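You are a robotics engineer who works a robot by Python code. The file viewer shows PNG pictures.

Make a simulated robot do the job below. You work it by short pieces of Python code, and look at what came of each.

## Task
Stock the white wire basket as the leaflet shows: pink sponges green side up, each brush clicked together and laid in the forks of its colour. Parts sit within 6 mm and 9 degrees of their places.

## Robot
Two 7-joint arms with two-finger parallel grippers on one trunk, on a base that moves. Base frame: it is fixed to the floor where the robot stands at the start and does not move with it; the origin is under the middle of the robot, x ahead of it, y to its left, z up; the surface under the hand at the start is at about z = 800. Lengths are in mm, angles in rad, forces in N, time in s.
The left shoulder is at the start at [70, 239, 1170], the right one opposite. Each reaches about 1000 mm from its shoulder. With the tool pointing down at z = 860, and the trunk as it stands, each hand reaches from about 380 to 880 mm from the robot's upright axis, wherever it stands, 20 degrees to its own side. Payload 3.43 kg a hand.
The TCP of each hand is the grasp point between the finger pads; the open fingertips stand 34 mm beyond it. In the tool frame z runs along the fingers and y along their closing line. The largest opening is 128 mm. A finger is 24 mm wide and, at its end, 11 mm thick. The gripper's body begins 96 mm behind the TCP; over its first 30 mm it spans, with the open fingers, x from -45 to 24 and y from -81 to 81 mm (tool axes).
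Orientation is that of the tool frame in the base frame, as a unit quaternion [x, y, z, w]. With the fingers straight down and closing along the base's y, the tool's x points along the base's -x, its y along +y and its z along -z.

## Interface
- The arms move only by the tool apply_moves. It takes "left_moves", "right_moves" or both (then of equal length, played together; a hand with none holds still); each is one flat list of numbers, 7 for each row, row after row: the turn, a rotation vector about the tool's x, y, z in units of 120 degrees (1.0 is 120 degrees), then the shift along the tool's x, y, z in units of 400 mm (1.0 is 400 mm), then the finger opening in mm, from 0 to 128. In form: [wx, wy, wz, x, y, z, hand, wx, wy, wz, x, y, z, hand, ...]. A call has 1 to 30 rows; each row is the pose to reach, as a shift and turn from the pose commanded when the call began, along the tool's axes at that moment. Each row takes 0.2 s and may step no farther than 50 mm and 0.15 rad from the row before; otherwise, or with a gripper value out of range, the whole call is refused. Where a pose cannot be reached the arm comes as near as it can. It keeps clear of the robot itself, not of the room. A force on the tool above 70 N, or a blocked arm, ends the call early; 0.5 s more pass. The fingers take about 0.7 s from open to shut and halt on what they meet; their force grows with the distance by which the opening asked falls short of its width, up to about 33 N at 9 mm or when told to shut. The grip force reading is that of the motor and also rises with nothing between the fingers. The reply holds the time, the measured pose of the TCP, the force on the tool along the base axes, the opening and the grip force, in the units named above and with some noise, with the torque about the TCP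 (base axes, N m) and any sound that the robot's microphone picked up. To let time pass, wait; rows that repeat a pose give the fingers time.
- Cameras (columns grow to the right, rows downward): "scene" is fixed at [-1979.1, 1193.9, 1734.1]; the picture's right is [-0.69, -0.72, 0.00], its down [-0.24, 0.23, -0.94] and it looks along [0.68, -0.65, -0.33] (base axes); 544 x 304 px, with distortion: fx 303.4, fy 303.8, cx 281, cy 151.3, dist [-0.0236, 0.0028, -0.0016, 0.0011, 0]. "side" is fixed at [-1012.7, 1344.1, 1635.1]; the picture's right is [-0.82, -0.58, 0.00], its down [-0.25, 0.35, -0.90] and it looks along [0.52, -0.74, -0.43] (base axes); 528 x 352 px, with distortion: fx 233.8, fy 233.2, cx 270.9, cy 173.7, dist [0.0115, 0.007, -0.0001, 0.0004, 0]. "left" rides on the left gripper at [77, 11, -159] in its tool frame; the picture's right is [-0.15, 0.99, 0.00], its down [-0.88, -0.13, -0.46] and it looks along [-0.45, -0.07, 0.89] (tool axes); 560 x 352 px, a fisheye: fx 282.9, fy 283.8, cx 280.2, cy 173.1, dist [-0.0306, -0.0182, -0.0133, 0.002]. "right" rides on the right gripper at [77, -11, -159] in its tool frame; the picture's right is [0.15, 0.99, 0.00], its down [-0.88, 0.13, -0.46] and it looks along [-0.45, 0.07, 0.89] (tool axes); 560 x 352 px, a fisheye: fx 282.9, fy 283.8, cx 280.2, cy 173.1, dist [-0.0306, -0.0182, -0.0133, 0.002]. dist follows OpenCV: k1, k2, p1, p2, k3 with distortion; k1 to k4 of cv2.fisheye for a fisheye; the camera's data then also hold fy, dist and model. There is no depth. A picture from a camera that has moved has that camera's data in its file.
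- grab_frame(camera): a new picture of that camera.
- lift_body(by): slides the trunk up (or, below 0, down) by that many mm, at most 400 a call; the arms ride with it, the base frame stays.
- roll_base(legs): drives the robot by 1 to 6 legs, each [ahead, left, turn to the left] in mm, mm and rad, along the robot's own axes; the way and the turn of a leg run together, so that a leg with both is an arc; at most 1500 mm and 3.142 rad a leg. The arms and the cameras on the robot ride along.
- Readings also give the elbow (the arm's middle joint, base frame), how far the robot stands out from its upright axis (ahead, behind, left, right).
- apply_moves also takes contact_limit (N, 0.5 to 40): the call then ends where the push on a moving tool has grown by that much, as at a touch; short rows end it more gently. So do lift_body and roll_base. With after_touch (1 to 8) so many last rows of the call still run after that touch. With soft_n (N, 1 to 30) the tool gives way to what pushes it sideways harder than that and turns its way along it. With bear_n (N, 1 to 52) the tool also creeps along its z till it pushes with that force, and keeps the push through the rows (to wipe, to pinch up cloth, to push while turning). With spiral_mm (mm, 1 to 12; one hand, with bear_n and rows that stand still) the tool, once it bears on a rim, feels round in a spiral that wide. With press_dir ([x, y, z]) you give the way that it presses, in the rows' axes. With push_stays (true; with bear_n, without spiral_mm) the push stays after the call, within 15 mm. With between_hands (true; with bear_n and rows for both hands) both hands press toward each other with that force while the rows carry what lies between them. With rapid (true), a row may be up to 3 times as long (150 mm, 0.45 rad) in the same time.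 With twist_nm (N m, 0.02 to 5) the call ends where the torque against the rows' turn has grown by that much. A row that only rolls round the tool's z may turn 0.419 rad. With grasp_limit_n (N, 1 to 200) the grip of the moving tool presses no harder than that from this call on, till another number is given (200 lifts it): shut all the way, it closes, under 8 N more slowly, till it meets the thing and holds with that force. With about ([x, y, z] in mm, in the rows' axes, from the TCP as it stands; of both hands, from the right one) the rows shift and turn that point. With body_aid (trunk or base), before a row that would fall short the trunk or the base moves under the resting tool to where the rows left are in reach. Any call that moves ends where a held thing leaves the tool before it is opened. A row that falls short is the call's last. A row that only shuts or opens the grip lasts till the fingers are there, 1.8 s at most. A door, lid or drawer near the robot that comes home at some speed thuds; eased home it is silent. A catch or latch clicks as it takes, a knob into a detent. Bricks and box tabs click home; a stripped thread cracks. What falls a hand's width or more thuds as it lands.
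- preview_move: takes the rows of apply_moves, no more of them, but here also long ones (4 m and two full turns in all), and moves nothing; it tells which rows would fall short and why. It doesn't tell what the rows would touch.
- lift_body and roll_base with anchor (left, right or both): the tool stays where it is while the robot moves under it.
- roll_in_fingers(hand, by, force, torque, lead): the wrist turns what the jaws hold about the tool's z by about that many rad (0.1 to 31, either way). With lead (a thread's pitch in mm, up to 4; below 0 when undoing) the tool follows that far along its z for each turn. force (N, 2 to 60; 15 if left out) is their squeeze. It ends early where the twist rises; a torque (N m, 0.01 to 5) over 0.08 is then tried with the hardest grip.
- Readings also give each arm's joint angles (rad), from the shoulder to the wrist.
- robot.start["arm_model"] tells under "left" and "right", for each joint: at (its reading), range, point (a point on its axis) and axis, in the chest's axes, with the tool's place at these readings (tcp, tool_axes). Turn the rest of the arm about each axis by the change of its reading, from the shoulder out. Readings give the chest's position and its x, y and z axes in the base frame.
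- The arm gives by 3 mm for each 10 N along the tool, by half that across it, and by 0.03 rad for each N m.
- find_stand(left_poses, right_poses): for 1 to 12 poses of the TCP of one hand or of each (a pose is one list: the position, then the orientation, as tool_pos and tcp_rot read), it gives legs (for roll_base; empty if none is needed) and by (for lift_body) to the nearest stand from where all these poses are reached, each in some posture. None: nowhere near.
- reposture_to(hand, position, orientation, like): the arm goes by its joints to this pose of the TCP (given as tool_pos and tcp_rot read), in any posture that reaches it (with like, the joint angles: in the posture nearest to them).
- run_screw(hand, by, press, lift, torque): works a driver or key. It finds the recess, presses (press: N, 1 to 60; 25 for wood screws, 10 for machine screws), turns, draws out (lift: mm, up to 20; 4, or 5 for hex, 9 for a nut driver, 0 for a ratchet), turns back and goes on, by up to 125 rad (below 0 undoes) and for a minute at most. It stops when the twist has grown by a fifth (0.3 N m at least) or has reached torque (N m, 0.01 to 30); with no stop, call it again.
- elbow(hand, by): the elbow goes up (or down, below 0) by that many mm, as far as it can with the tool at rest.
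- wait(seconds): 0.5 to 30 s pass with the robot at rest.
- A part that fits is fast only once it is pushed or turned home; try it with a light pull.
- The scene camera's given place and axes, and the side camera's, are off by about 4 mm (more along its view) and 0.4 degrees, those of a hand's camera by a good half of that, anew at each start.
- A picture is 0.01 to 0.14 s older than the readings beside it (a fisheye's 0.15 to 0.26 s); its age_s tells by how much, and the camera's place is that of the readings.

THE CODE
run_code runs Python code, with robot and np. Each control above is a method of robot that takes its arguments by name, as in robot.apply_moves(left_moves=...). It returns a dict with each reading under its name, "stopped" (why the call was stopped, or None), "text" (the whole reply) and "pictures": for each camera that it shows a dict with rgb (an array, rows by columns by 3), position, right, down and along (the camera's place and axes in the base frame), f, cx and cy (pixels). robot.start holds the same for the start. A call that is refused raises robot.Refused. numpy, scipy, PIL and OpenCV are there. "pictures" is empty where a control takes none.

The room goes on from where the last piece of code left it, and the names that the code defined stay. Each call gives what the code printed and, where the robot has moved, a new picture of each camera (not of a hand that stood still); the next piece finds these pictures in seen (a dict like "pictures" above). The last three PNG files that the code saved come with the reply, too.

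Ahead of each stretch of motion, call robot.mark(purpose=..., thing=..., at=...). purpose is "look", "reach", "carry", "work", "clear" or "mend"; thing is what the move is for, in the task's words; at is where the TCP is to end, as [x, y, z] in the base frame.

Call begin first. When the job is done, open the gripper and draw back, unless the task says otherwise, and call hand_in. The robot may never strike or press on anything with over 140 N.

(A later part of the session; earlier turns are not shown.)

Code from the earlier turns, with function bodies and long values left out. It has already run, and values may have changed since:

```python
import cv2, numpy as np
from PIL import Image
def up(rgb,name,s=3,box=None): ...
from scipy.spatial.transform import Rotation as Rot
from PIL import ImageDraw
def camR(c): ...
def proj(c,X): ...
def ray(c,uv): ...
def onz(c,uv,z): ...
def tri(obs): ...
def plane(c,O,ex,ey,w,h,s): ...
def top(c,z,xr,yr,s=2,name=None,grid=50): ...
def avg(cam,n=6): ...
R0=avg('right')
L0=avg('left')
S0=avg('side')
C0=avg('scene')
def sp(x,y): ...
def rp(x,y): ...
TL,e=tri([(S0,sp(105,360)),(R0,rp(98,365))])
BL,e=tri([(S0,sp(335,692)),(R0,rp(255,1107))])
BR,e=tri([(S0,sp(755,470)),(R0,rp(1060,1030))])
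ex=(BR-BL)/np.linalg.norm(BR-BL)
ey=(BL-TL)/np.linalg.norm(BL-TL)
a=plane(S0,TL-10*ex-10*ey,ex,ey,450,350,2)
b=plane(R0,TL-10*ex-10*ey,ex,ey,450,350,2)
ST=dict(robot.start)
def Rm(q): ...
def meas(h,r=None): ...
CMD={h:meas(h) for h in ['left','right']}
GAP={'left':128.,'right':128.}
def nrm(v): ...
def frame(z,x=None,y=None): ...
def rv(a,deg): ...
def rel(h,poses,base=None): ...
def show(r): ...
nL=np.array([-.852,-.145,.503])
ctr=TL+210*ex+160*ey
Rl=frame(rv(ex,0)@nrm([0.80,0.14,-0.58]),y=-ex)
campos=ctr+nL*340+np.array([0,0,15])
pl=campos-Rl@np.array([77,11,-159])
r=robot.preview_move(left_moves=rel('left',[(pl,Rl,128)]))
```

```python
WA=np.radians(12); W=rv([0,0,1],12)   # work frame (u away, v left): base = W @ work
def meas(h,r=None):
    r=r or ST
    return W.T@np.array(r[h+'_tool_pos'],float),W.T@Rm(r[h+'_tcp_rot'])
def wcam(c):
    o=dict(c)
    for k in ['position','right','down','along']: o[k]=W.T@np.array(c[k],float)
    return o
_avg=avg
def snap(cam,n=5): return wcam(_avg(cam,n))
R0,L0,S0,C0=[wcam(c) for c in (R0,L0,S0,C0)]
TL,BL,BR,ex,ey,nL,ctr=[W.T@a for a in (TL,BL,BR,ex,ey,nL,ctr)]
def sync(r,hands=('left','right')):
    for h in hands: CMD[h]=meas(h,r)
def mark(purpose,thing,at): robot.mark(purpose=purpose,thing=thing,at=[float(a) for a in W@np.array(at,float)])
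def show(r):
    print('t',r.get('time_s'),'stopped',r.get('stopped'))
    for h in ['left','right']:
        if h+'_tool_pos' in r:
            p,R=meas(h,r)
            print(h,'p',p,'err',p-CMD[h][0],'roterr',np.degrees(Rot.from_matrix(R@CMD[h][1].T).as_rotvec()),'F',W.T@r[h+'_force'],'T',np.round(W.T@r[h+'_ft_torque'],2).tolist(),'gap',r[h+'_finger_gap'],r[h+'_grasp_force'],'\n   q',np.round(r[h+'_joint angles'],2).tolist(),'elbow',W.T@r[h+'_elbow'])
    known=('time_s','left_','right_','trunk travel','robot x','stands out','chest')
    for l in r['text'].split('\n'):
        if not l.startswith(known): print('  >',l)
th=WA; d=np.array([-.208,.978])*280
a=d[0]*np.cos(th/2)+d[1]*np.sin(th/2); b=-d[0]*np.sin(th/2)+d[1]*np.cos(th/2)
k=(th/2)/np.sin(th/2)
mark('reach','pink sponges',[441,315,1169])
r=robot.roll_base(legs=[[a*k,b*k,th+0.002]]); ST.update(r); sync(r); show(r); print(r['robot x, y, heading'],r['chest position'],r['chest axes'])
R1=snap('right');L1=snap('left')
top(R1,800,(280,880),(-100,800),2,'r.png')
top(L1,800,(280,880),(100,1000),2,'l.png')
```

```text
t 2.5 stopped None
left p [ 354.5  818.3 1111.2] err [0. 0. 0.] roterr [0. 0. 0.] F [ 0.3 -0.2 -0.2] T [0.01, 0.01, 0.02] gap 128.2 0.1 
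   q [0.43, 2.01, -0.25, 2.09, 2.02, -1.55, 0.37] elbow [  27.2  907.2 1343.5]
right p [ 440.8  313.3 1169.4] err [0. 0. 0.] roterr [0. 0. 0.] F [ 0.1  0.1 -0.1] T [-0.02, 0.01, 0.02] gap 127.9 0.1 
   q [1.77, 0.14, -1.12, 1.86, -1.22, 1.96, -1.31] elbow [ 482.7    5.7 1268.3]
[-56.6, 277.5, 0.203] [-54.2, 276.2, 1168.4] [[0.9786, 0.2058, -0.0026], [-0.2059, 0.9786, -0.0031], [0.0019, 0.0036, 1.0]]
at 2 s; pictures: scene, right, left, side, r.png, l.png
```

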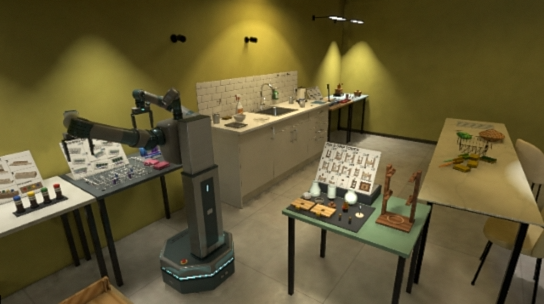

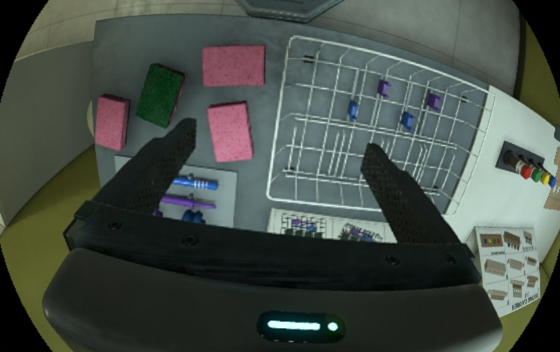

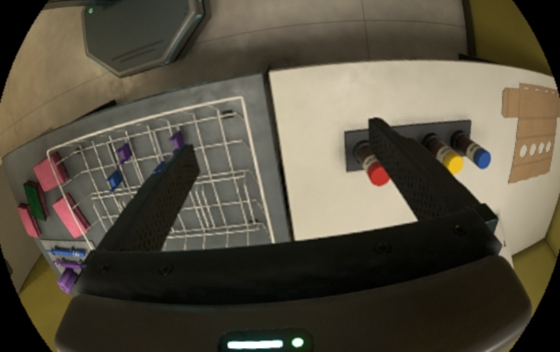

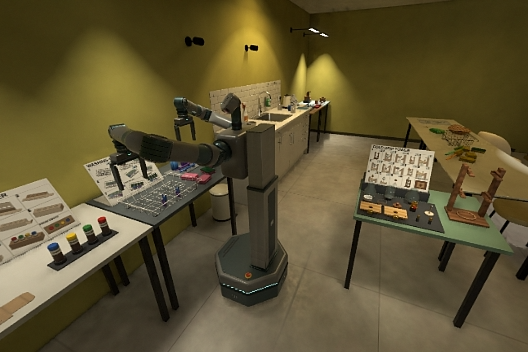

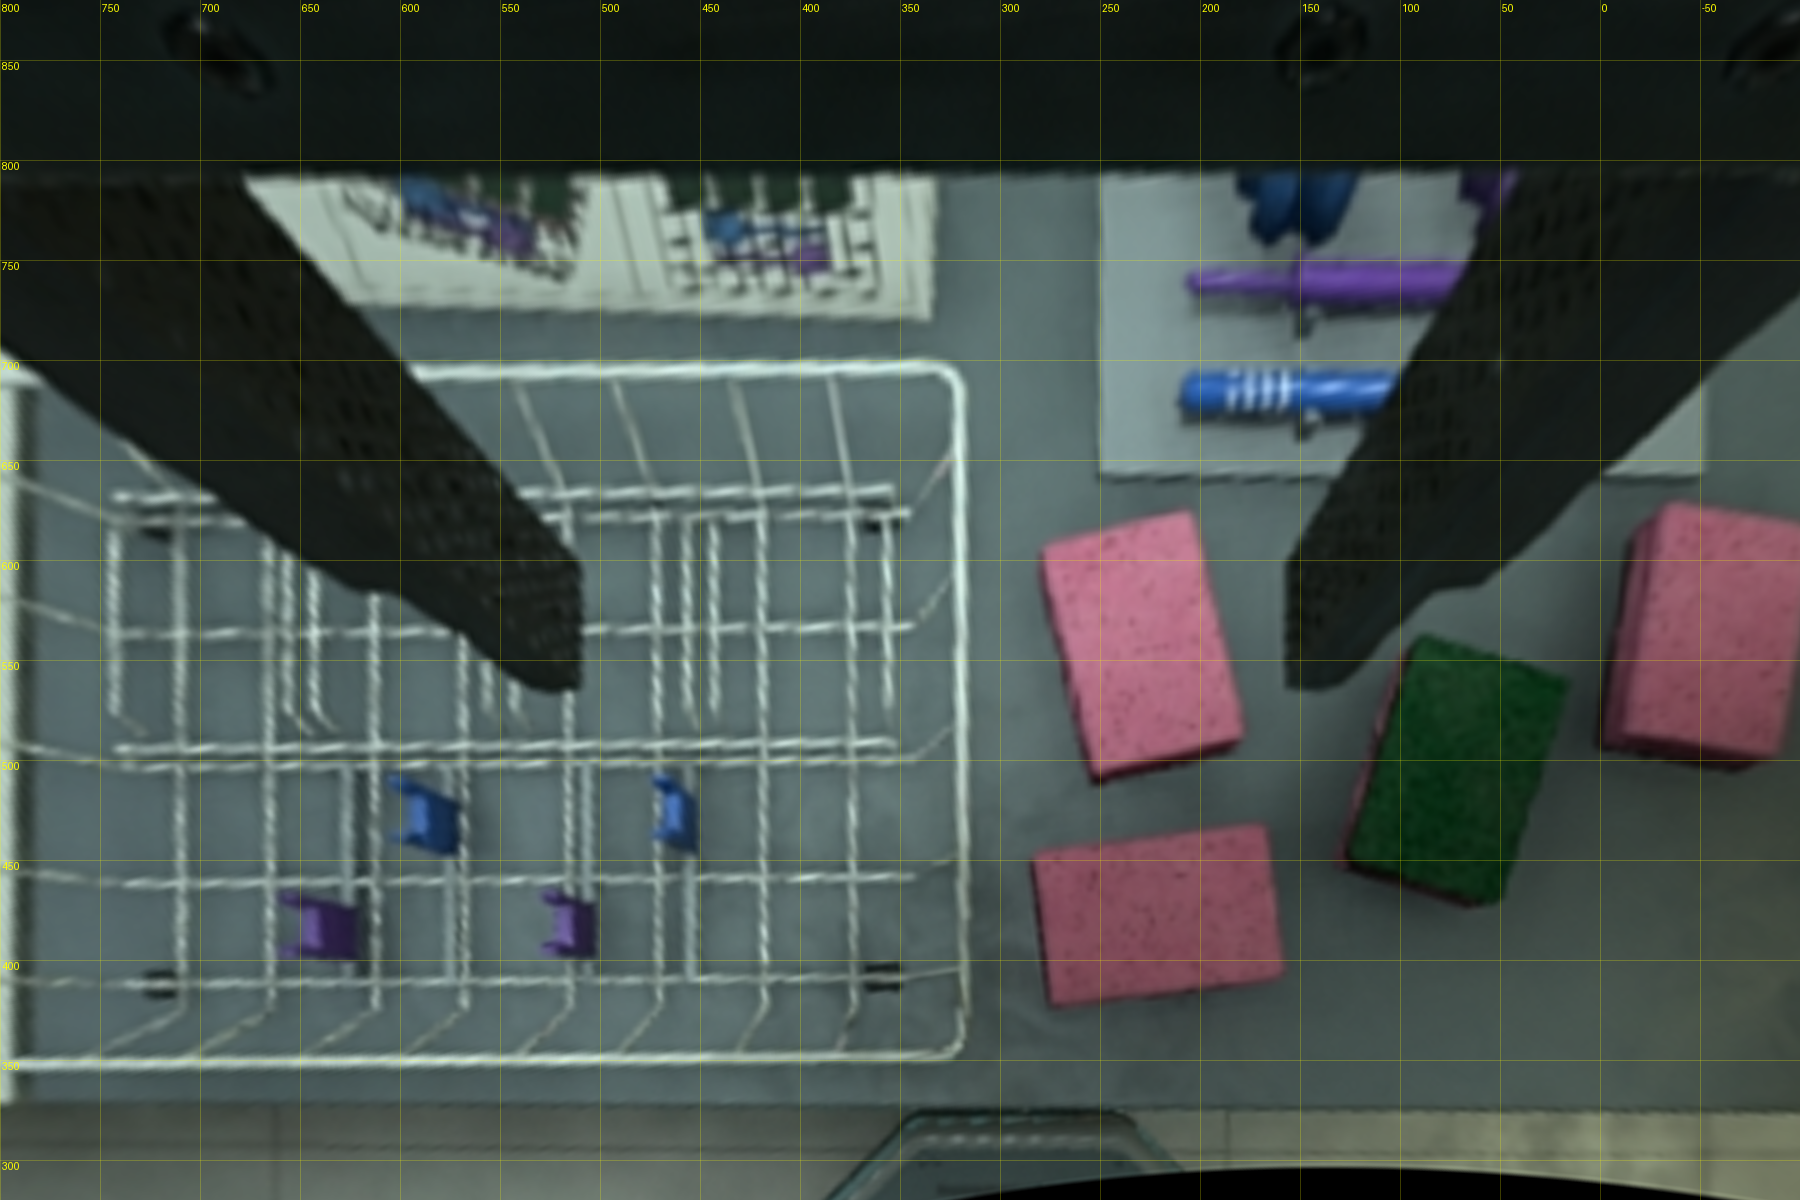

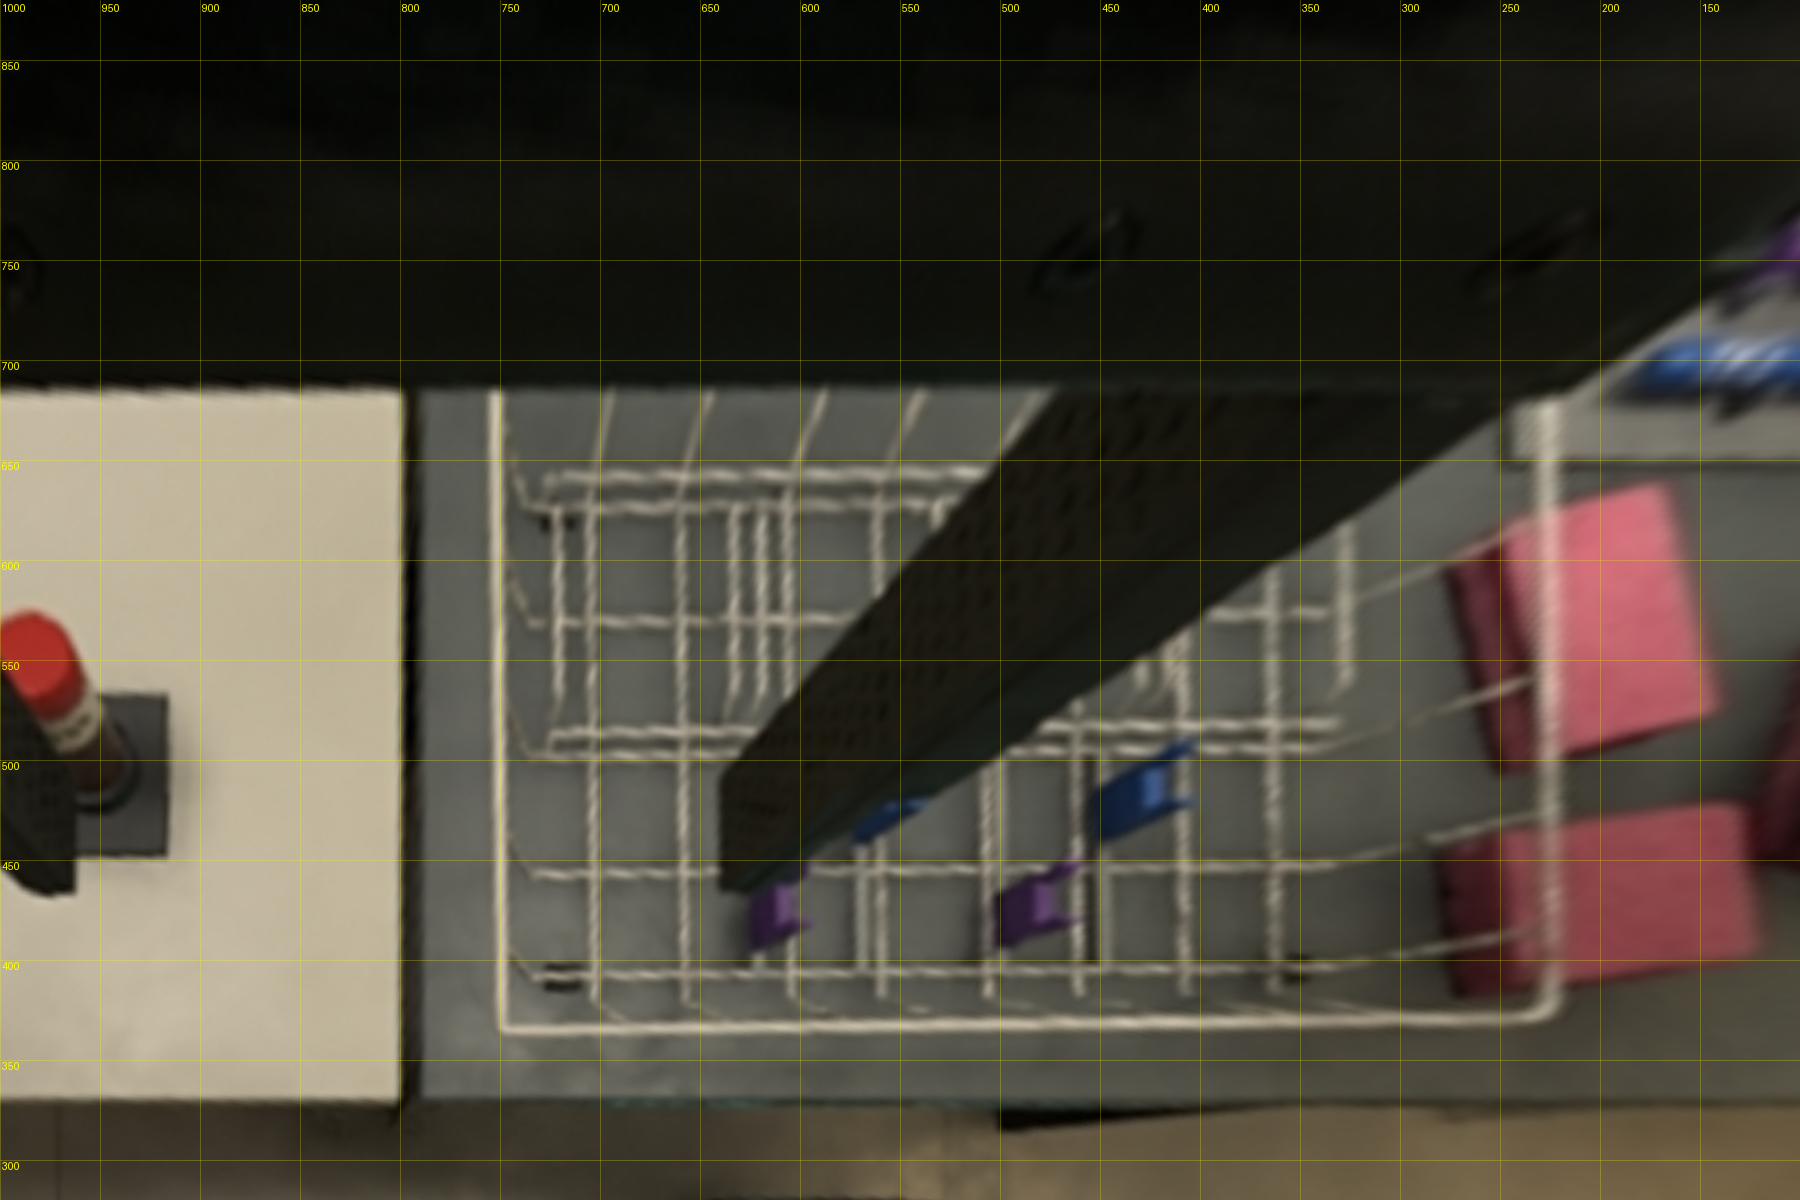

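```python
AM=robot.start['arm_model']
def chest(r=None):
    r=r or ST
    return W.T@np.array(r['chest position']),W.T@np.array(r['chest axes']).T
def fk(h,q,full=False):
    m=AM[h]; R=np.eye(3); t=np.zeros(3); pts=[];axs=[]
    for i in range(7):
        a=nrm(m['axis'][i]); p=np.array(m['point'][i])
        pts.append(R@p+t); axs.append(R@a)
        Ri=Rot.from_rotvec(a*(q[i]-m['at'][i])).as_matrix()
        t=R@(p-Ri@p)+t; R=R@Ri
    c,C=chest()
    P=C@(R@np.array(m['tcp'])+t)+c; RR=C@R@np.array(m['tool_axes']).T
    if full: return P,RR,np.array([C@p+c for p in pts]),np.array([C@a for a in axs])
    return P,RR
def ik(h,p,R,q0,it=60,mid=0.05):
    q=np.array(q0,float); lim=np.array(AM[h]['range']); 
    for k in range(it):
        P,RR,pts,axs=fk(h,q,True)
        e=np.r_[(p-P)/300,Rot.from_matrix(R@RR.T).as_rotvec()]
        J=np.vstack([np.cross(axs,P-pts).T/300,axs.T])
        Jp=J.T@np.linalg.inv(J@J.T+1e-3*np.eye(6))
        s=(q-lim.mean(1))/((lim[:,1]-lim[:,0])/2)
        dq=Jp@e+(np.eye(7)-np.linalg.pinv(J)@J)@(-mid*s**7)*(k<it-5)
        dq*=min(1,0.3/(abs(dq).max()+1e-9))
        q=np.clip(q+dq,lim[:,0]+.02,lim[:,1]-.02)
    P,RR,pts,axs=fk(h,q,True)
    return q,np.linalg.norm(P-p),np.degrees(np.linalg.norm(Rot.from_matrix(R@RR.T).as_rotvec())),pts[3]
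def dense(start,wps,rnd=30):
    P=[start[0]];Rs=[start[1]];G=[start[2]]
    for w in wps: P.append(np.array(w[0],float));Rs.append(w[1]);G.append(w[2])
    dp=[P[0]];dq=[Rot.from_matrix(Rs[0]).as_quat()];dg=[G[0]]
    for i in range(len(P)-1):
        w=Rot.from_matrix(Rs[i].T@Rs[i+1]).as_rotvec()
        n=max(2,int(np.ceil(max(np.linalg.norm(P[i+1]-P[i]),np.linalg.norm(w)*333)/2)))
        for s in np.arange(1,n+1)/n:
            dp.append(P[i]+(P[i+1]-P[i])*s); dg.append(G[i]+(G[i+1]-G[i])*s)
            q=Rot.from_matrix(Rs[i]@Rot.from_rotvec(w*s).as_matrix()).as_quat()
            dq.append(q if q@dq[-1]>0 else -q)
    A=np.c_[np.array(dp),np.array(dq),np.array(dg)]
    k=int(rnd/2); B=A.copy()
    for i in range(len(A)):
        kk=min(k,i,len(A)-1-i); B[i]=A[i-kk:i+kk+1].mean(0)
    B[:,3:7]/=np.linalg.norm(B[:,3:7],axis=1)[:,None]
    rr=Rot.from_quat(B[:,3:7])
    c=np.maximum(np.linalg.norm(np.diff(B[:,:3],axis=0),axis=1)/50,(rr[:-1].inv()*rr[1:]).magnitude()/0.15)+1e-9
    return B,np.r_[0,np.cumsum(c)]
def prof(n):
    w=np.ones(n)
    if n>=6: w[0]=.5;w[-1]=.3;w[-2]=.65
    elif n>=3: w[0]=.7;w[-1]=.5
    return np.cumsum(w)/w.sum(),w.sum()
def plan(paths,speed=0.85,rnd=30,nmin=1):
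    D={h:dense((*CMD[h],GAP[h]),w,rnd) for h,w in paths.items()}
    L=max(d[1][-1] for d in D.values()); n=nmin
    while L/prof(n)[1]>speed: n+=1
    s=prof(n)[0]; out={}
    for h,(B,c) in D.items():
        X=np.stack([np.interp(s*c[-1],c,B[:,j]) for j in range(8)],1)
        out[h]=[(x[:3],Rm(x[3:7]),x[7]) for x in X]
    return out
LOG=[]
def run(rows,quiet=False,**kw):
    n=len(next(iter(rows.values())))
    for i in range(0,n,30):
        a={h+'_moves':rel(h,v[i:i+30]) for h,v in rows.items()}
        r=robot.apply_moves(**a,**kw); ST.update(r); LOG.append(r['text'])
        for h,v in rows.items():
            p,R,g=v[i:i+30][-1]; CMD[h]=(np.array(p),R); GAP[h]=g
        if r['stopped']:
            show(r); sync(r,rows.keys()); return r
    if not quiet: show(r)
    return r
def go(left=None,right=None,speed=0.85,rnd=30,nmin=1,**kw):
    paths={h:w for h,w in (('left',left),('right',right)) if w is not None}
    return run(plan(paths,speed,rnd,nmin),**kw)
def prev(left=None,right=None,sim=True):
    paths={h:w for h,w in (('left',left),('right',right)) if w is not None}
    rows=plan(paths); n=len(next(iter(rows.values())))
    idx=np.unique(np.round(np.linspace(0,n-1,min(n,30))).astype(int))
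    r=robot.preview_move(**{h+'_moves':rel(h,[v[i] for i in idx]) for h,v in rows.items()})
    print(n,'rows:',r['text'])
    if sim:
        for h,v in rows.items():
            q=ST[h+'_joint angles']; worst=0
            for p,R,g in v:
                q,e,er,el=ik(h,p,R,q,12); worst=max(worst,e+er)
            print('  ',h,np.round(q,2).tolist(),'worst',round(worst,1),'elbow',el)
for h in ['left','right']: print(fk(h,ST[h+'_joint angles'])[0],meas(h)[0])
U,V,Z=np.eye(3)
DOWN=frame(-Z,x=-U)
print(TL,BL,BR,ctr,nL)
Rl=frame(U*np.cos(np.radians(48))-Z*np.sin(np.radians(48)),y=V)
campos=ctr+nL*310+np.array([0,-45,0])
pl=campos-Rl@np.array([77,11,-159]); print(pl,campos)
Rr=frame(U*np.sin(np.radians(20))-Z*np.cos(np.radians(20)),y=V)
prev(left=[(pl,Rl,128)],right=[([640,90,1030],Rr,110)])
```

```text
[ 352.7  814.6 1111.9] [ 354.5  818.3 1111.2]
[ 437.9  311.1 1170. ] [ 440.8  313.3 1169.4]
[ 884.5  750.8 1061.4] [732.8 756.  800.6] [718.8 331.9 806.1] [797.1 543.7 925.9] [-0.9  0.   0.5]
[ 693.   498.6 1015.2] [ 529.4  509.6 1081.8]
13 rows: every row is in reach
   left [-0.96, 2.52, 0.77, 2.03, 0.99, -0.88, 1.67] worst 0.0 elbow [ 380.8  748.5 1358.3]
   right [1.82, 0.7, -1.68, 1.92, -1.7, 1.43, -1.91] worst 0.0 elbow [ 408.6 -212.7 1251.4]
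at 2 s; pictures: scene, side
```

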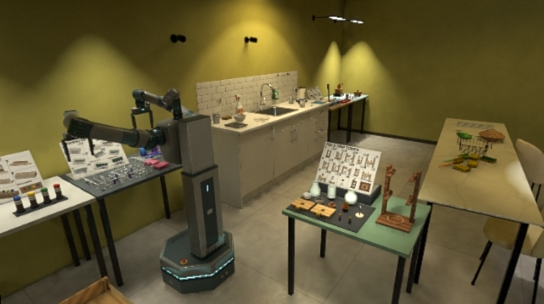

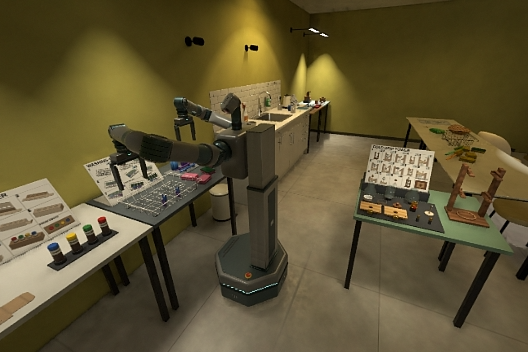

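```python
mark('look','leaflet',pl)
r=go(left=[(pl,Rl,128)])
L2=snap('left',8)
a=plane(L2,TL-10*ex-10*ey,ex,ey,445,325,4); Image.fromarray(a).save('l.png')
a=plane(L2,TL+135*ex+195*ey,ex,ey,295,110,6); Image.fromarray(a).save('l2.png')
```

```text
t 6.4 stopped None
left p [ 693.2  497.  1016.8] err [ 0.2 -1.6  1.6] roterr [ 0.   0.1 -0.2] F [-0.1 -0.5  1. ] T [-0.01, 0.01, -0.07] gap 128.2 0.1 
   q [-0.95, 2.52, 0.78, 2.05, 0.98, -0.89, 1.68] elbow [ 377.8  748.6 1359.2]
right p [ 440.4  313.5 1170. ] err [-0.4  0.2  0.6] roterr [ 0.1 -0.  -0. ] F [-0.8  0.3 -0.5] T [0.0, 0.01, 0.02] gap 127.9 0.0 
   q [1.78, 0.14, -1.12, 1.86, -1.22, 1.96, -1.3] elbow [ 486.3    7.2 1271.5]
  > left joints allow a turn about the tool's z of: [4.712, -1.396]
at 6 s; pictures: scene, left, side, l.png, l2.png
```

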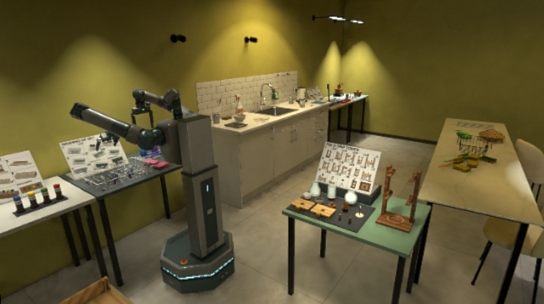

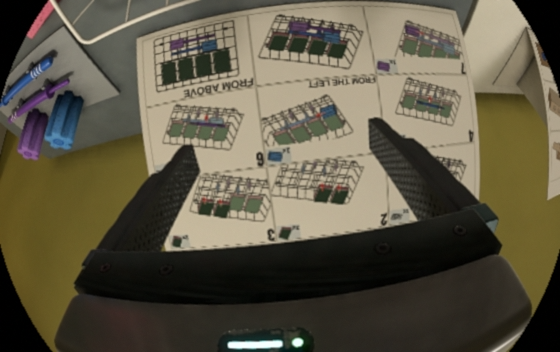

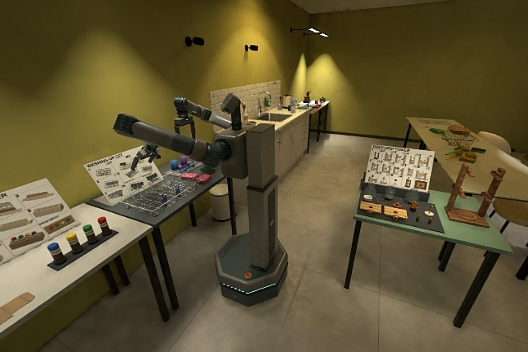

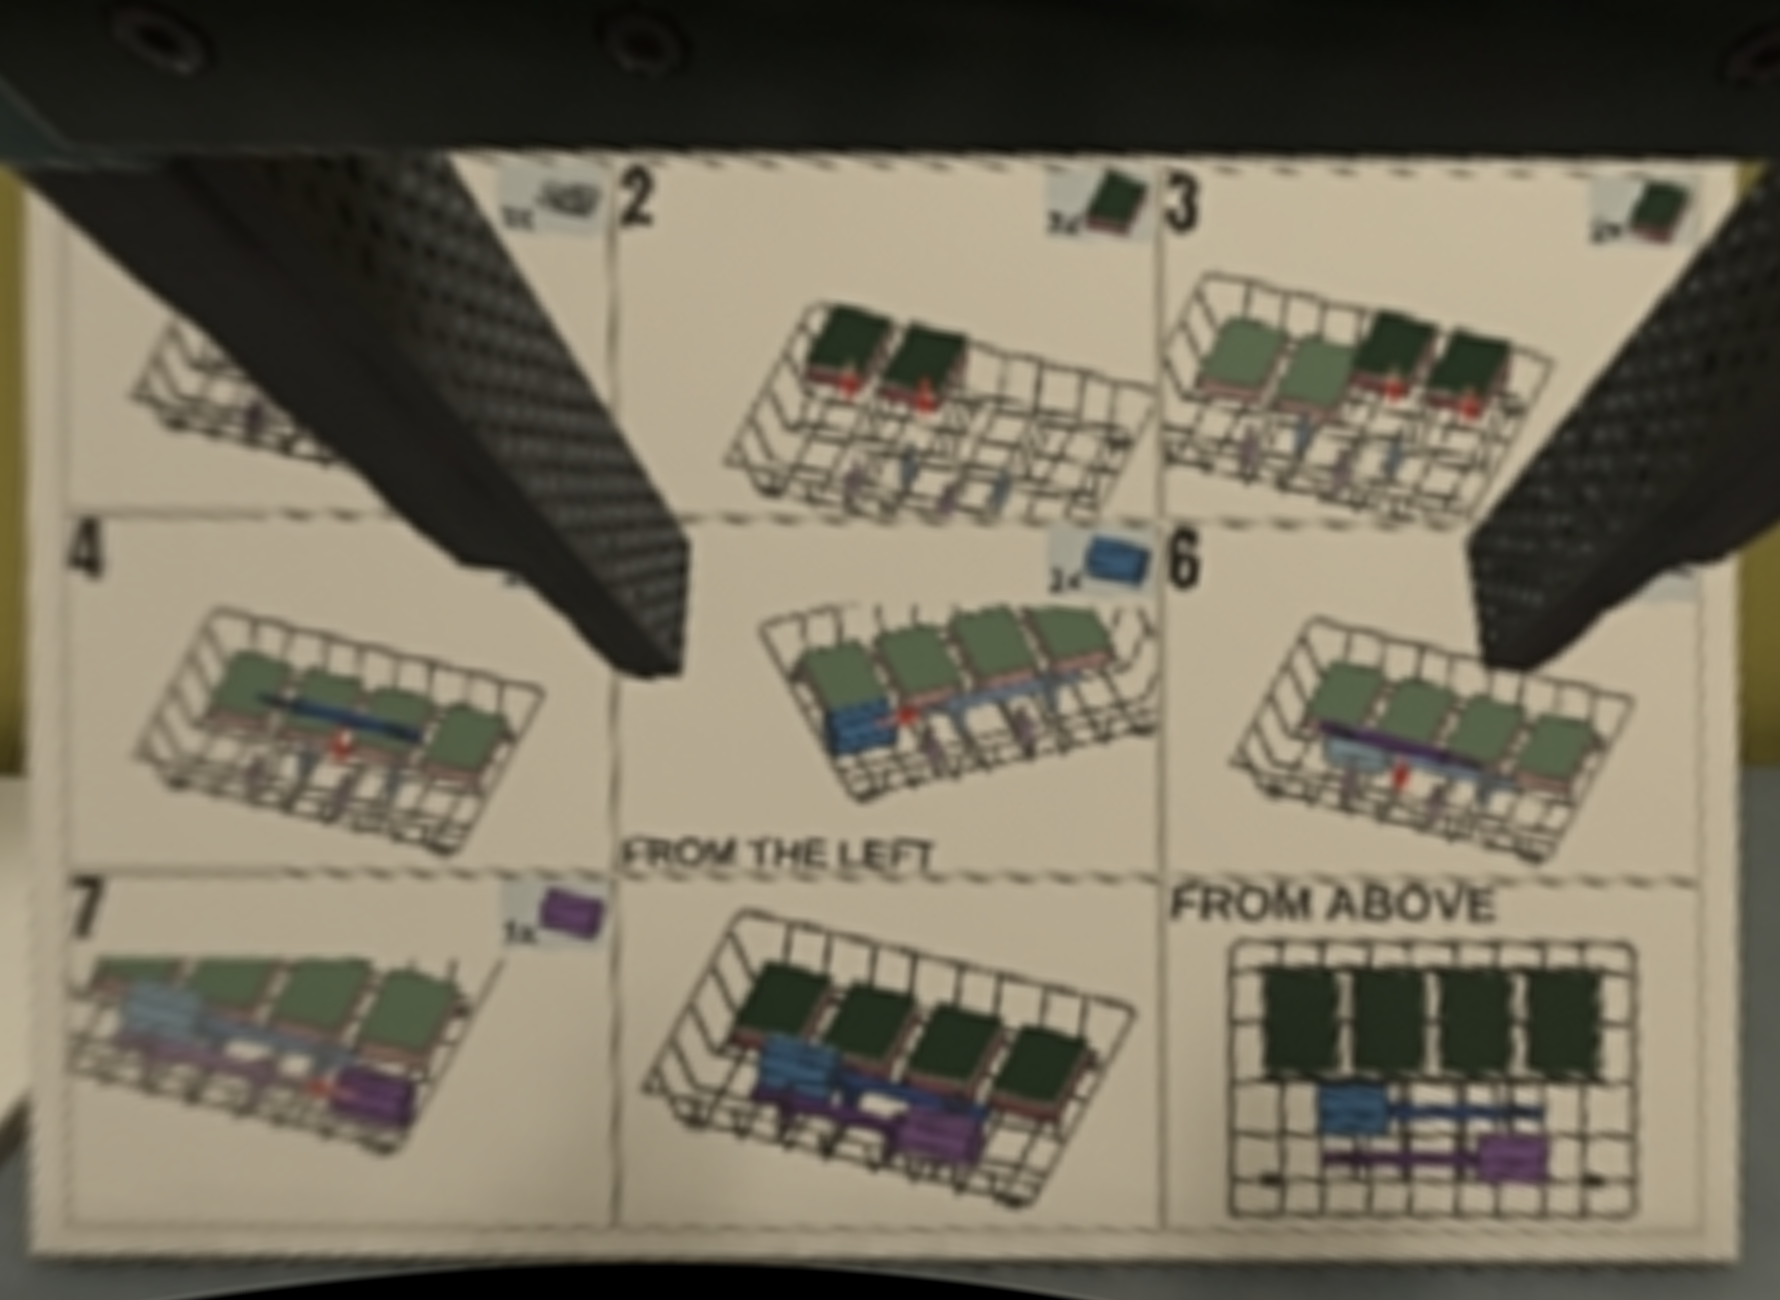

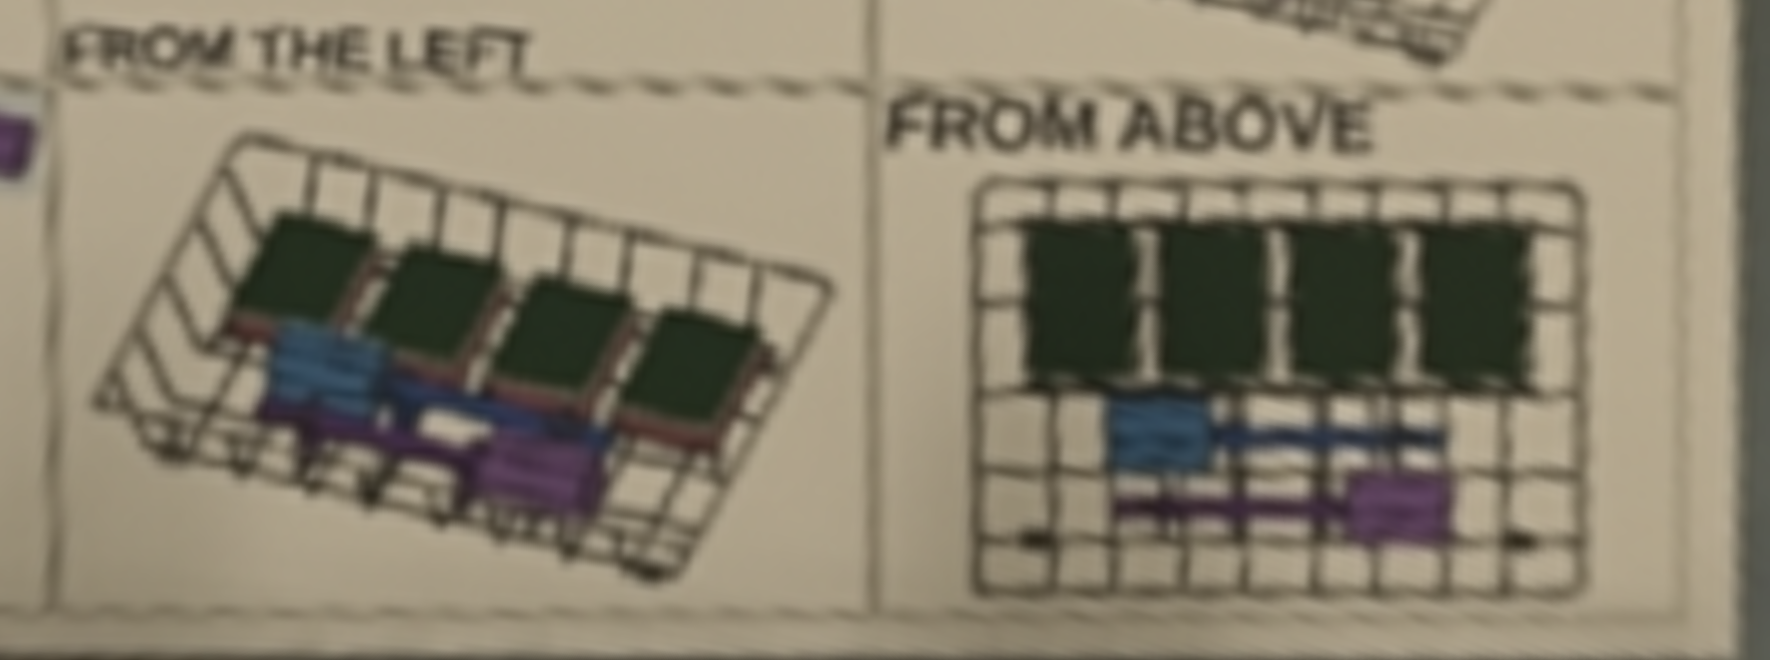

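```python
up(np.rot90(L2['rgb'][30:175,0:140],2).copy(),'l.png',8)
a=plane(L2,TL+285*ex+220*ey,ex,ey,120,80,14); Image.fromarray(a).save('l2.png')
ims=[top(c,830,(360,680),(-130,330),2,grid=50) for c in (R0,R1,L0,L1)]
def grid(ims,nc,name):
    w=max(i.width for i in ims);h=max(i.height for i in ims); nr=(len(ims)+nc-1)//nc
    o=Image.new('RGB',(w*nc,h*nr))
    for k,i in enumerate(ims): o.paste(i,((k%nc)*w,(k//nc)*h))
    o.save(name)
grid(ims,2,'g.png')
```

```text
at 6 s; pictures: l.png, l2.png, g.png
```

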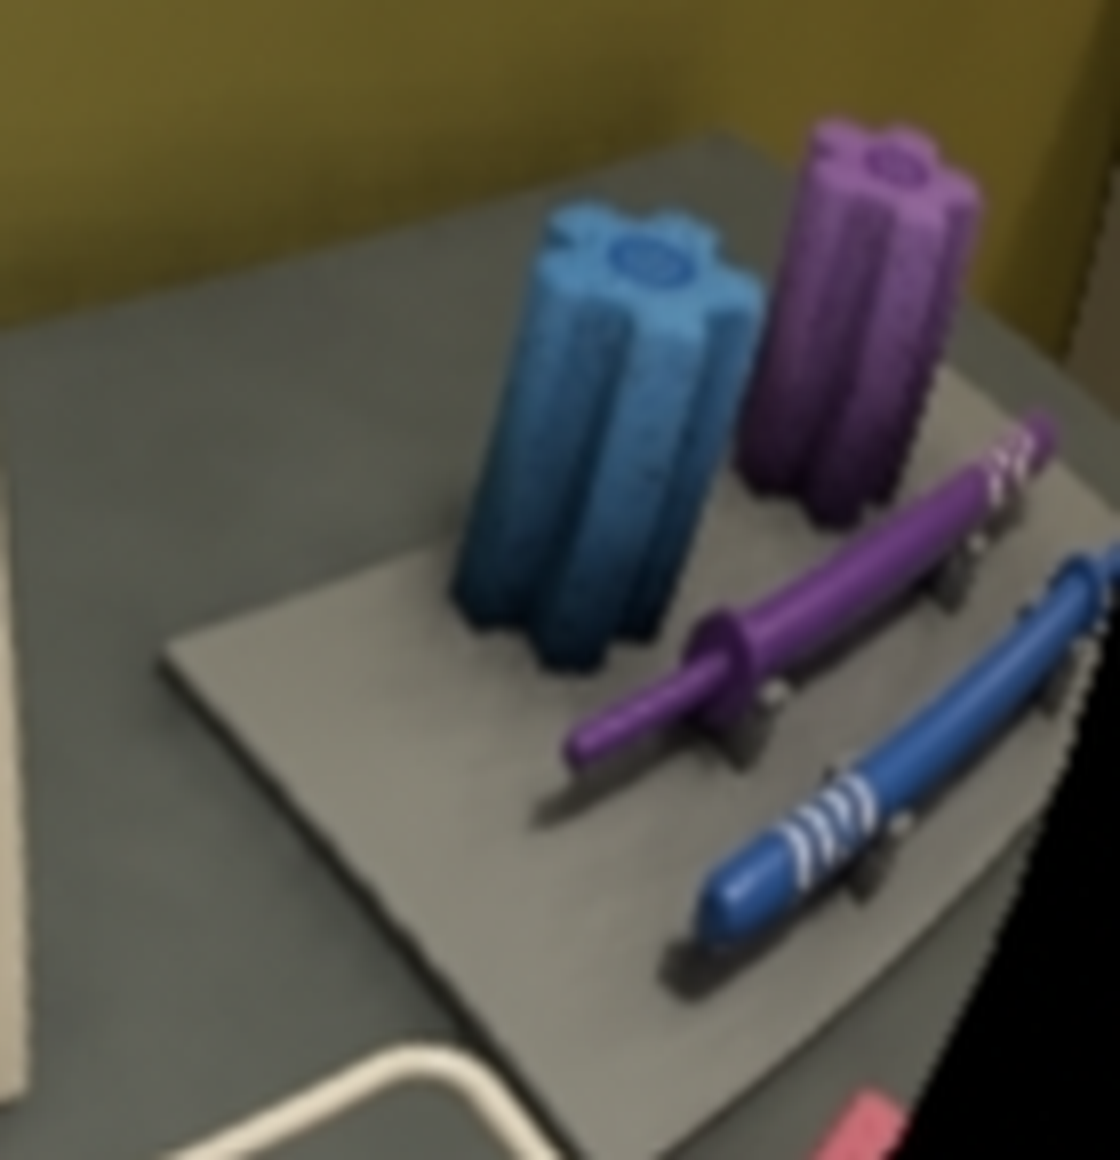

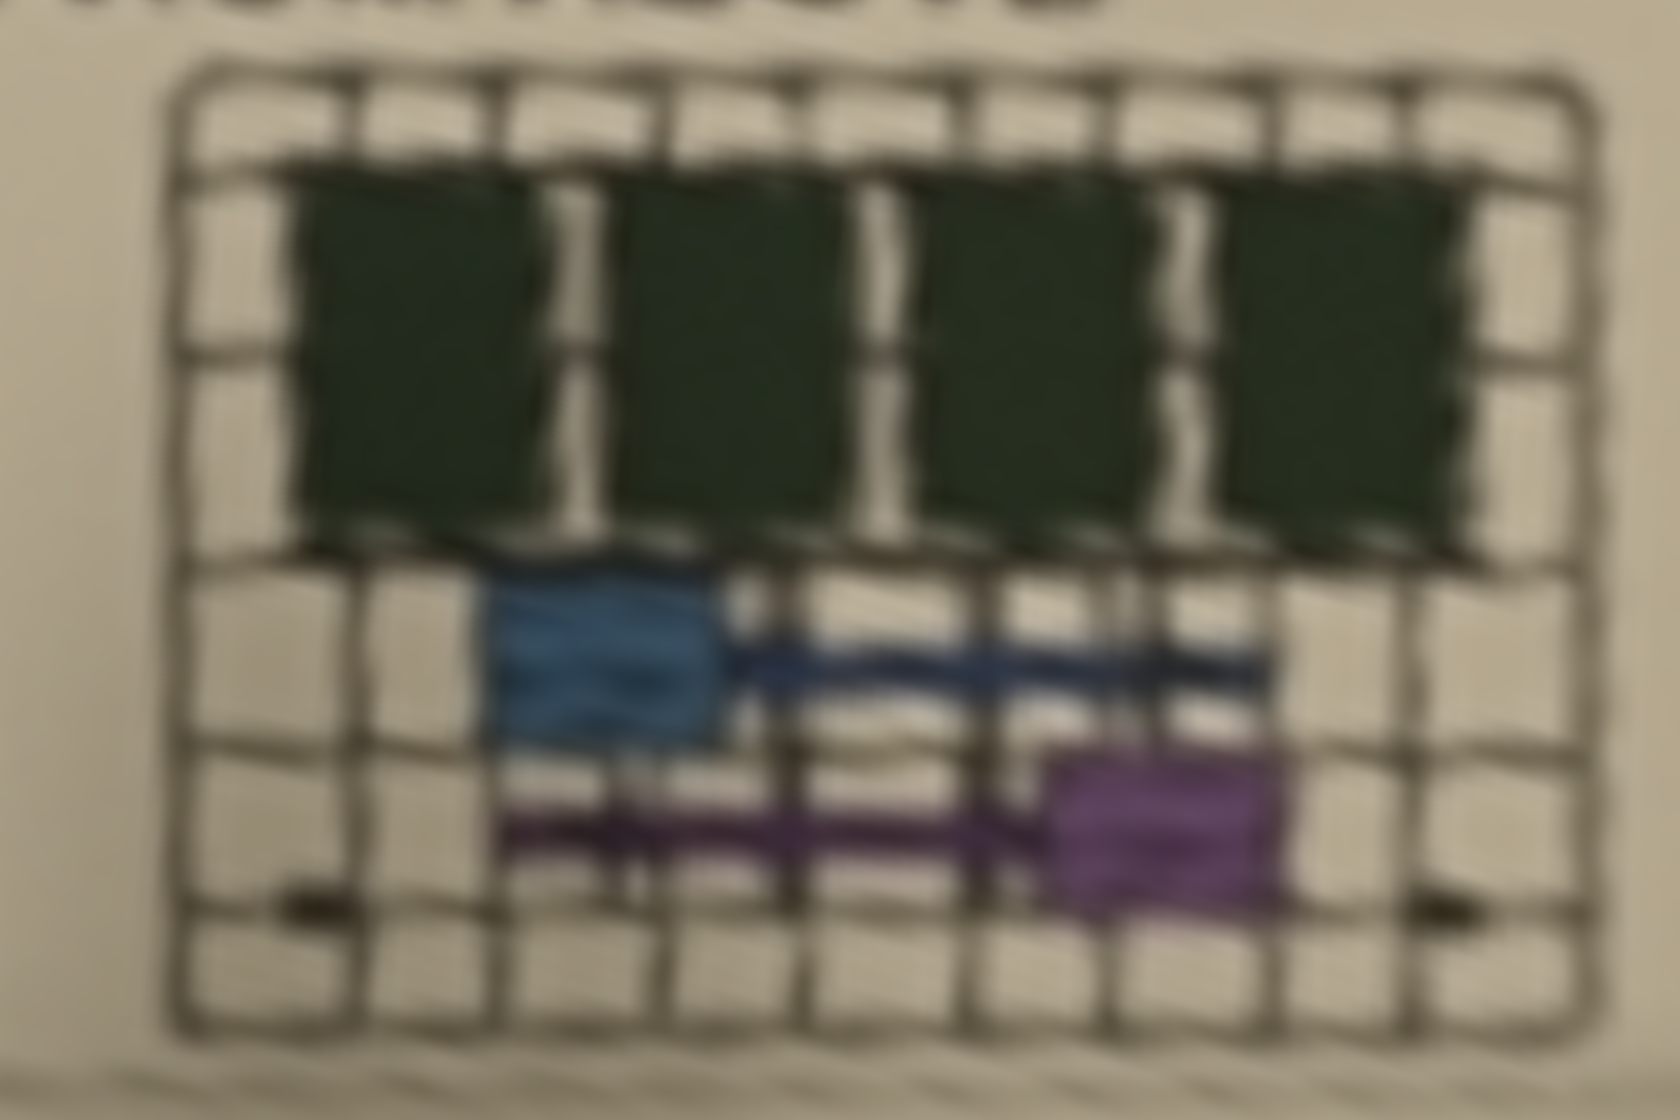

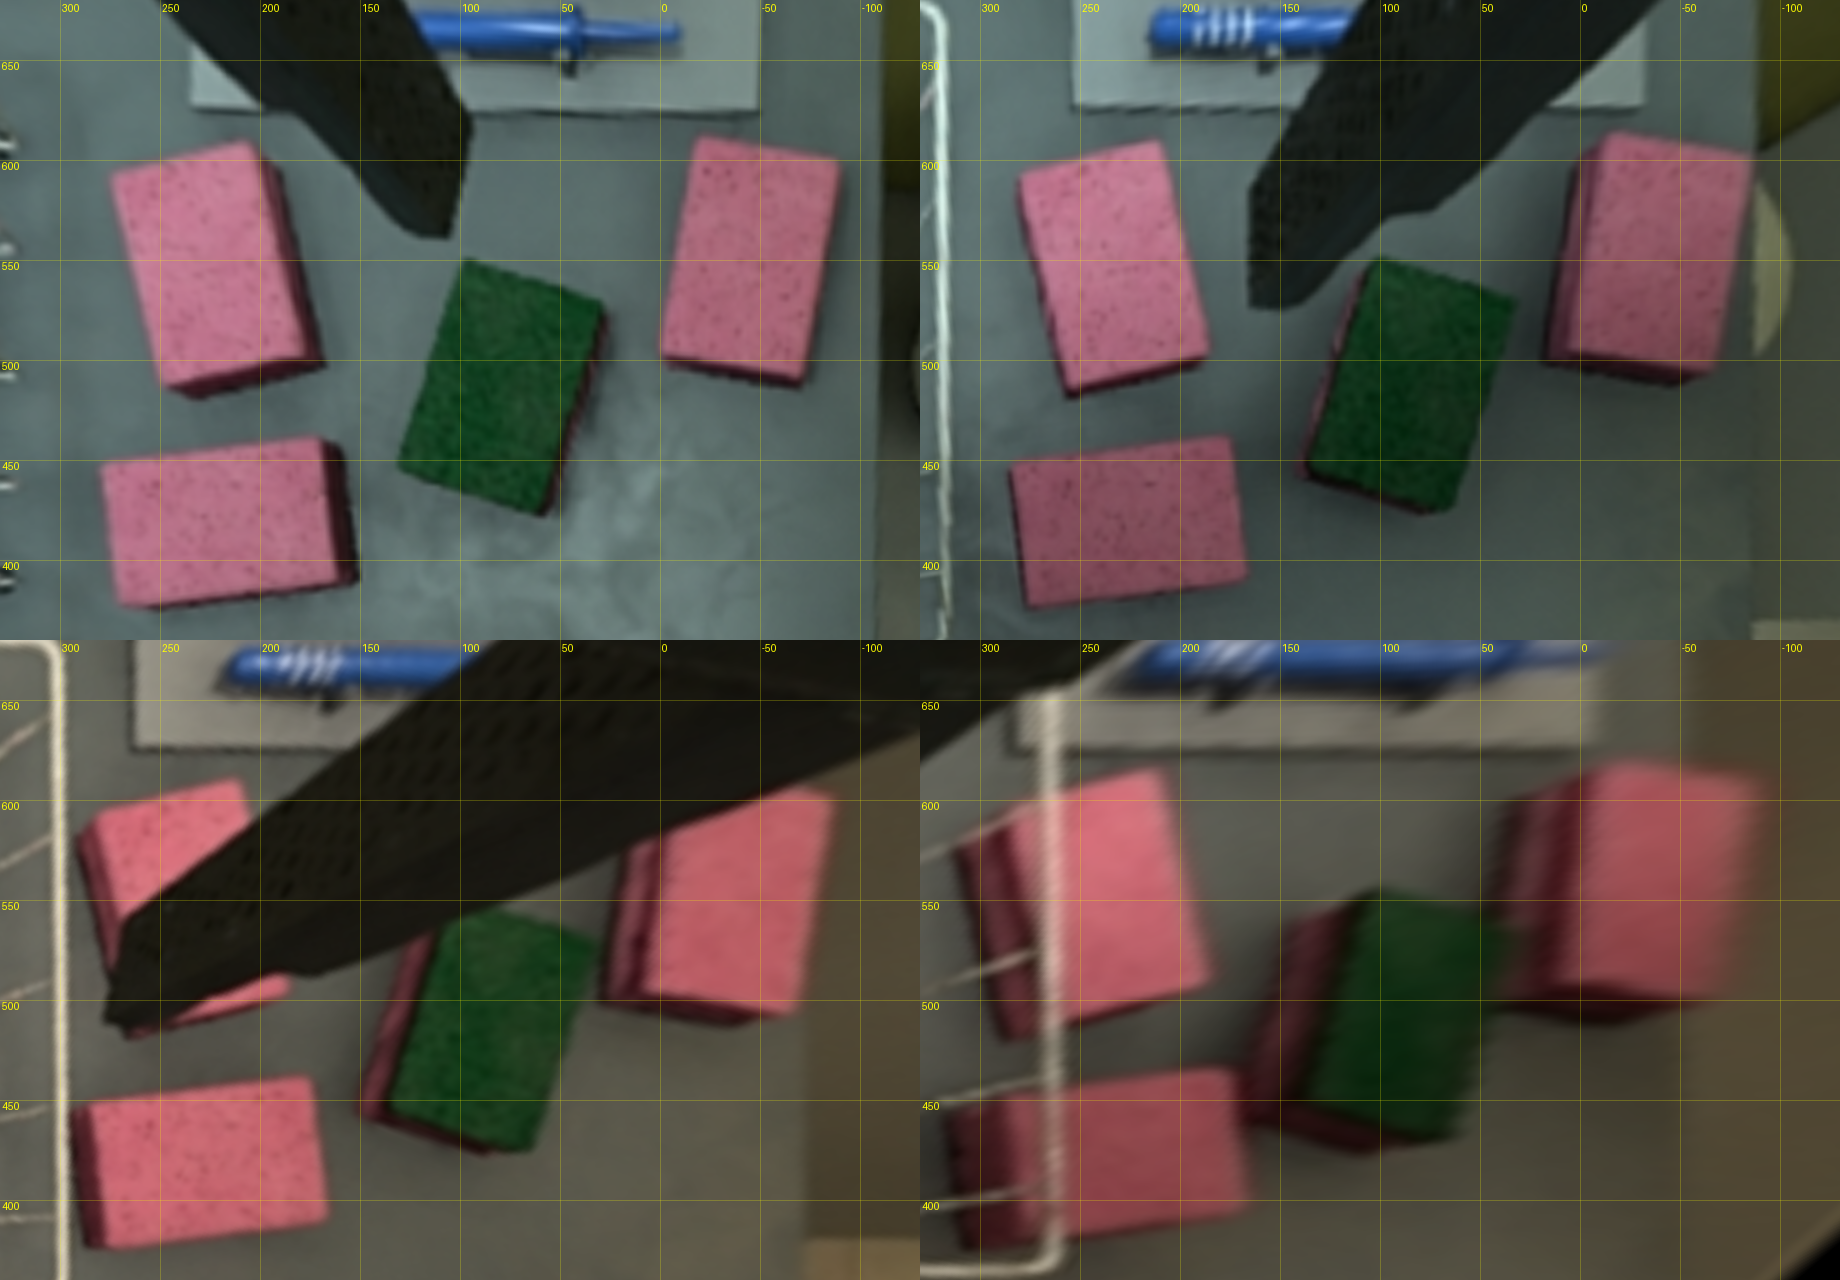

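```python
from scipy.optimize import least_squares
from scipy.ndimage import map_coordinates, gaussian_filter1d
def rectpts(cu,cv,a,L,Wd,z):
    e1=np.array([np.cos(np.radians(a)),np.sin(np.radians(a)),0]);e2=np.cross(Z,e1);c=np.array([cu,cv,z])
    return c,e1,e2
def sample(img,uv): return map_coordinates(img,[uv[...,1],uv[...,0]],order=3,mode='nearest')
def feat(c,kind):
    f=c['rgb'].astype(float)
    if kind=='pink': return f[...,0]
    if kind=='pinkc': return f[...,0]-f[...,1]
    if kind=='green': return f[...,1]-0.5*(f[...,0]+f[...,2])
    if kind=='lum': return f.mean(2)
    if kind=='blue': return f[...,2]-f[...,0]
    if kind=='purple': return 0.5*(f[...,2]+f[...,0])-f[...,1]
def edges(c,kind,pts,nrms,rng=7,sign=-1):
    img=feat(c,kind); t=np.arange(-rng,rng+.01,.25); out=[]
    for p,n in zip(pts,nrms):
        X=p+t[:,None]*n; s=sample(img,proj(c,X)); d=sign*gaussian_filter1d(s,2,order=1)
        i=np.argmax(d[3:-3])+3
        out.append((proj(c,X[i]),d[i]))
    return out
def rect_obs(c,kind,P,rng=7):
    cc,e1,e2=rectpts(*P); L,Wd=P[3:5]; obs=[]
    for side,(n,h,tn,l) in enumerate([(e1,L/2,e2,Wd),(-e1,L/2,e2,Wd),(e2,Wd/2,e1,L),(-e2,Wd/2,e1,L)]):
        pts=[cc+n*h+tn*s for s in np.linspace(-.38*l,.38*l,9)]
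        for uv,d in edges(c,kind,pts,[n]*9,rng): obs.append((side,uv,d))
    return obs
def rect_res(c,obs,P):
    cc,e1,e2=rectpts(*P); L,Wd=P[3:5]; S=[(e1,L/2),(-e1,L/2),(e2,Wd/2),(-e2,Wd/2)]
    return [ (onz(c,uv,P[5])-cc)@S[s][0]-S[s][1] for s,uv,d in obs]
def fitrect(cams,kind,P,fixz=False,rng=7):
    P=np.array(P,float)
    for it in range(2):
        O=[rect_obs(c,kind,P,rng if it==0 else 4) for c in cams]; z0=P[5]
        f=lambda x:np.r_[np.concatenate([rect_res(c,o,x) for c,o in zip(cams,O)]),(x[5]-z0)*(100 if fixz else 0.01)]
        s=least_squares(f,P,loss='soft_l1',f_scale=.5); P=s.x
    return P,np.median(abs(s.fun))
SP={'C':[549,232,-13,110,72,826],'D':[420,224,-83,110,72,826],'A':[553,-42,-8,110,72,826],'B':[488,81,-17,110,72,826]}
SP['C'][2]=13;SP['D'][2]=-83
for k,P in SP.items():
    kind='green' if k=='B' else 'pink'
    print(k,fitrect([R0,R1],kind,P))
    for c in [R0,R1]+([L0] if k=='D' else []): print('   ',fitrect([c],kind,P,True))
```

```text
C (array([552.1, 231.8,  13.8, 112. ,  74.9, 820.5]), np.float64(0.33044510559039253))
    (array([550. , 228.8,  13.5, 110.7,  74.1, 826. ]), np.float64(0.25089024832630713))
    (array([550.1, 232.6,  14. , 111.1,  74.1, 826. ]), np.float64(0.4024098996338026))
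D (array([420. , 224.4, -82.8, 111.3,  73.5, 823.3]), np.float64(0.25377352387154417))
    (array([419.4, 223. , -83. , 110.6,  73.5, 826. ]), np.float64(0.23820919752186143))
    (array([420. , 224.8, -82.9, 110.9,  72.7, 826. ]), np.float64(0.19723678973045367))
    (array([419.6, 223.2, -82.9, 111.9,  74.1, 826. ]), np.float64(0.16394432010940108))
A (array([555.8, -44.5, -10.2, 111.8,  74.6, 823.2]), np.float64(0.774360842824592))
    (array([553.4, -44.5, -10. , 111. ,  73.5, 826. ]), np.float64(0.30694413598829584))
    (array([555.9, -42.6, -10.3, 111.3,  74.9, 826. ]), np.float64(0.28044013559968306))
B (array([489.2,  81.7, -17.6, 112.9,  76. , 824.2]), np.float64(0.3282766135740047))
    (array([488.1,  81.2, -17.5, 112.2,  75.4, 826. ]), np.float64(0.23979008417810377))
    (array([489.3,  82.6, -17.7, 113.1,  75.9, 826. ]), np.float64(0.28468952244250545))
at 6 s; pictures: none, as the robot has not moved
```

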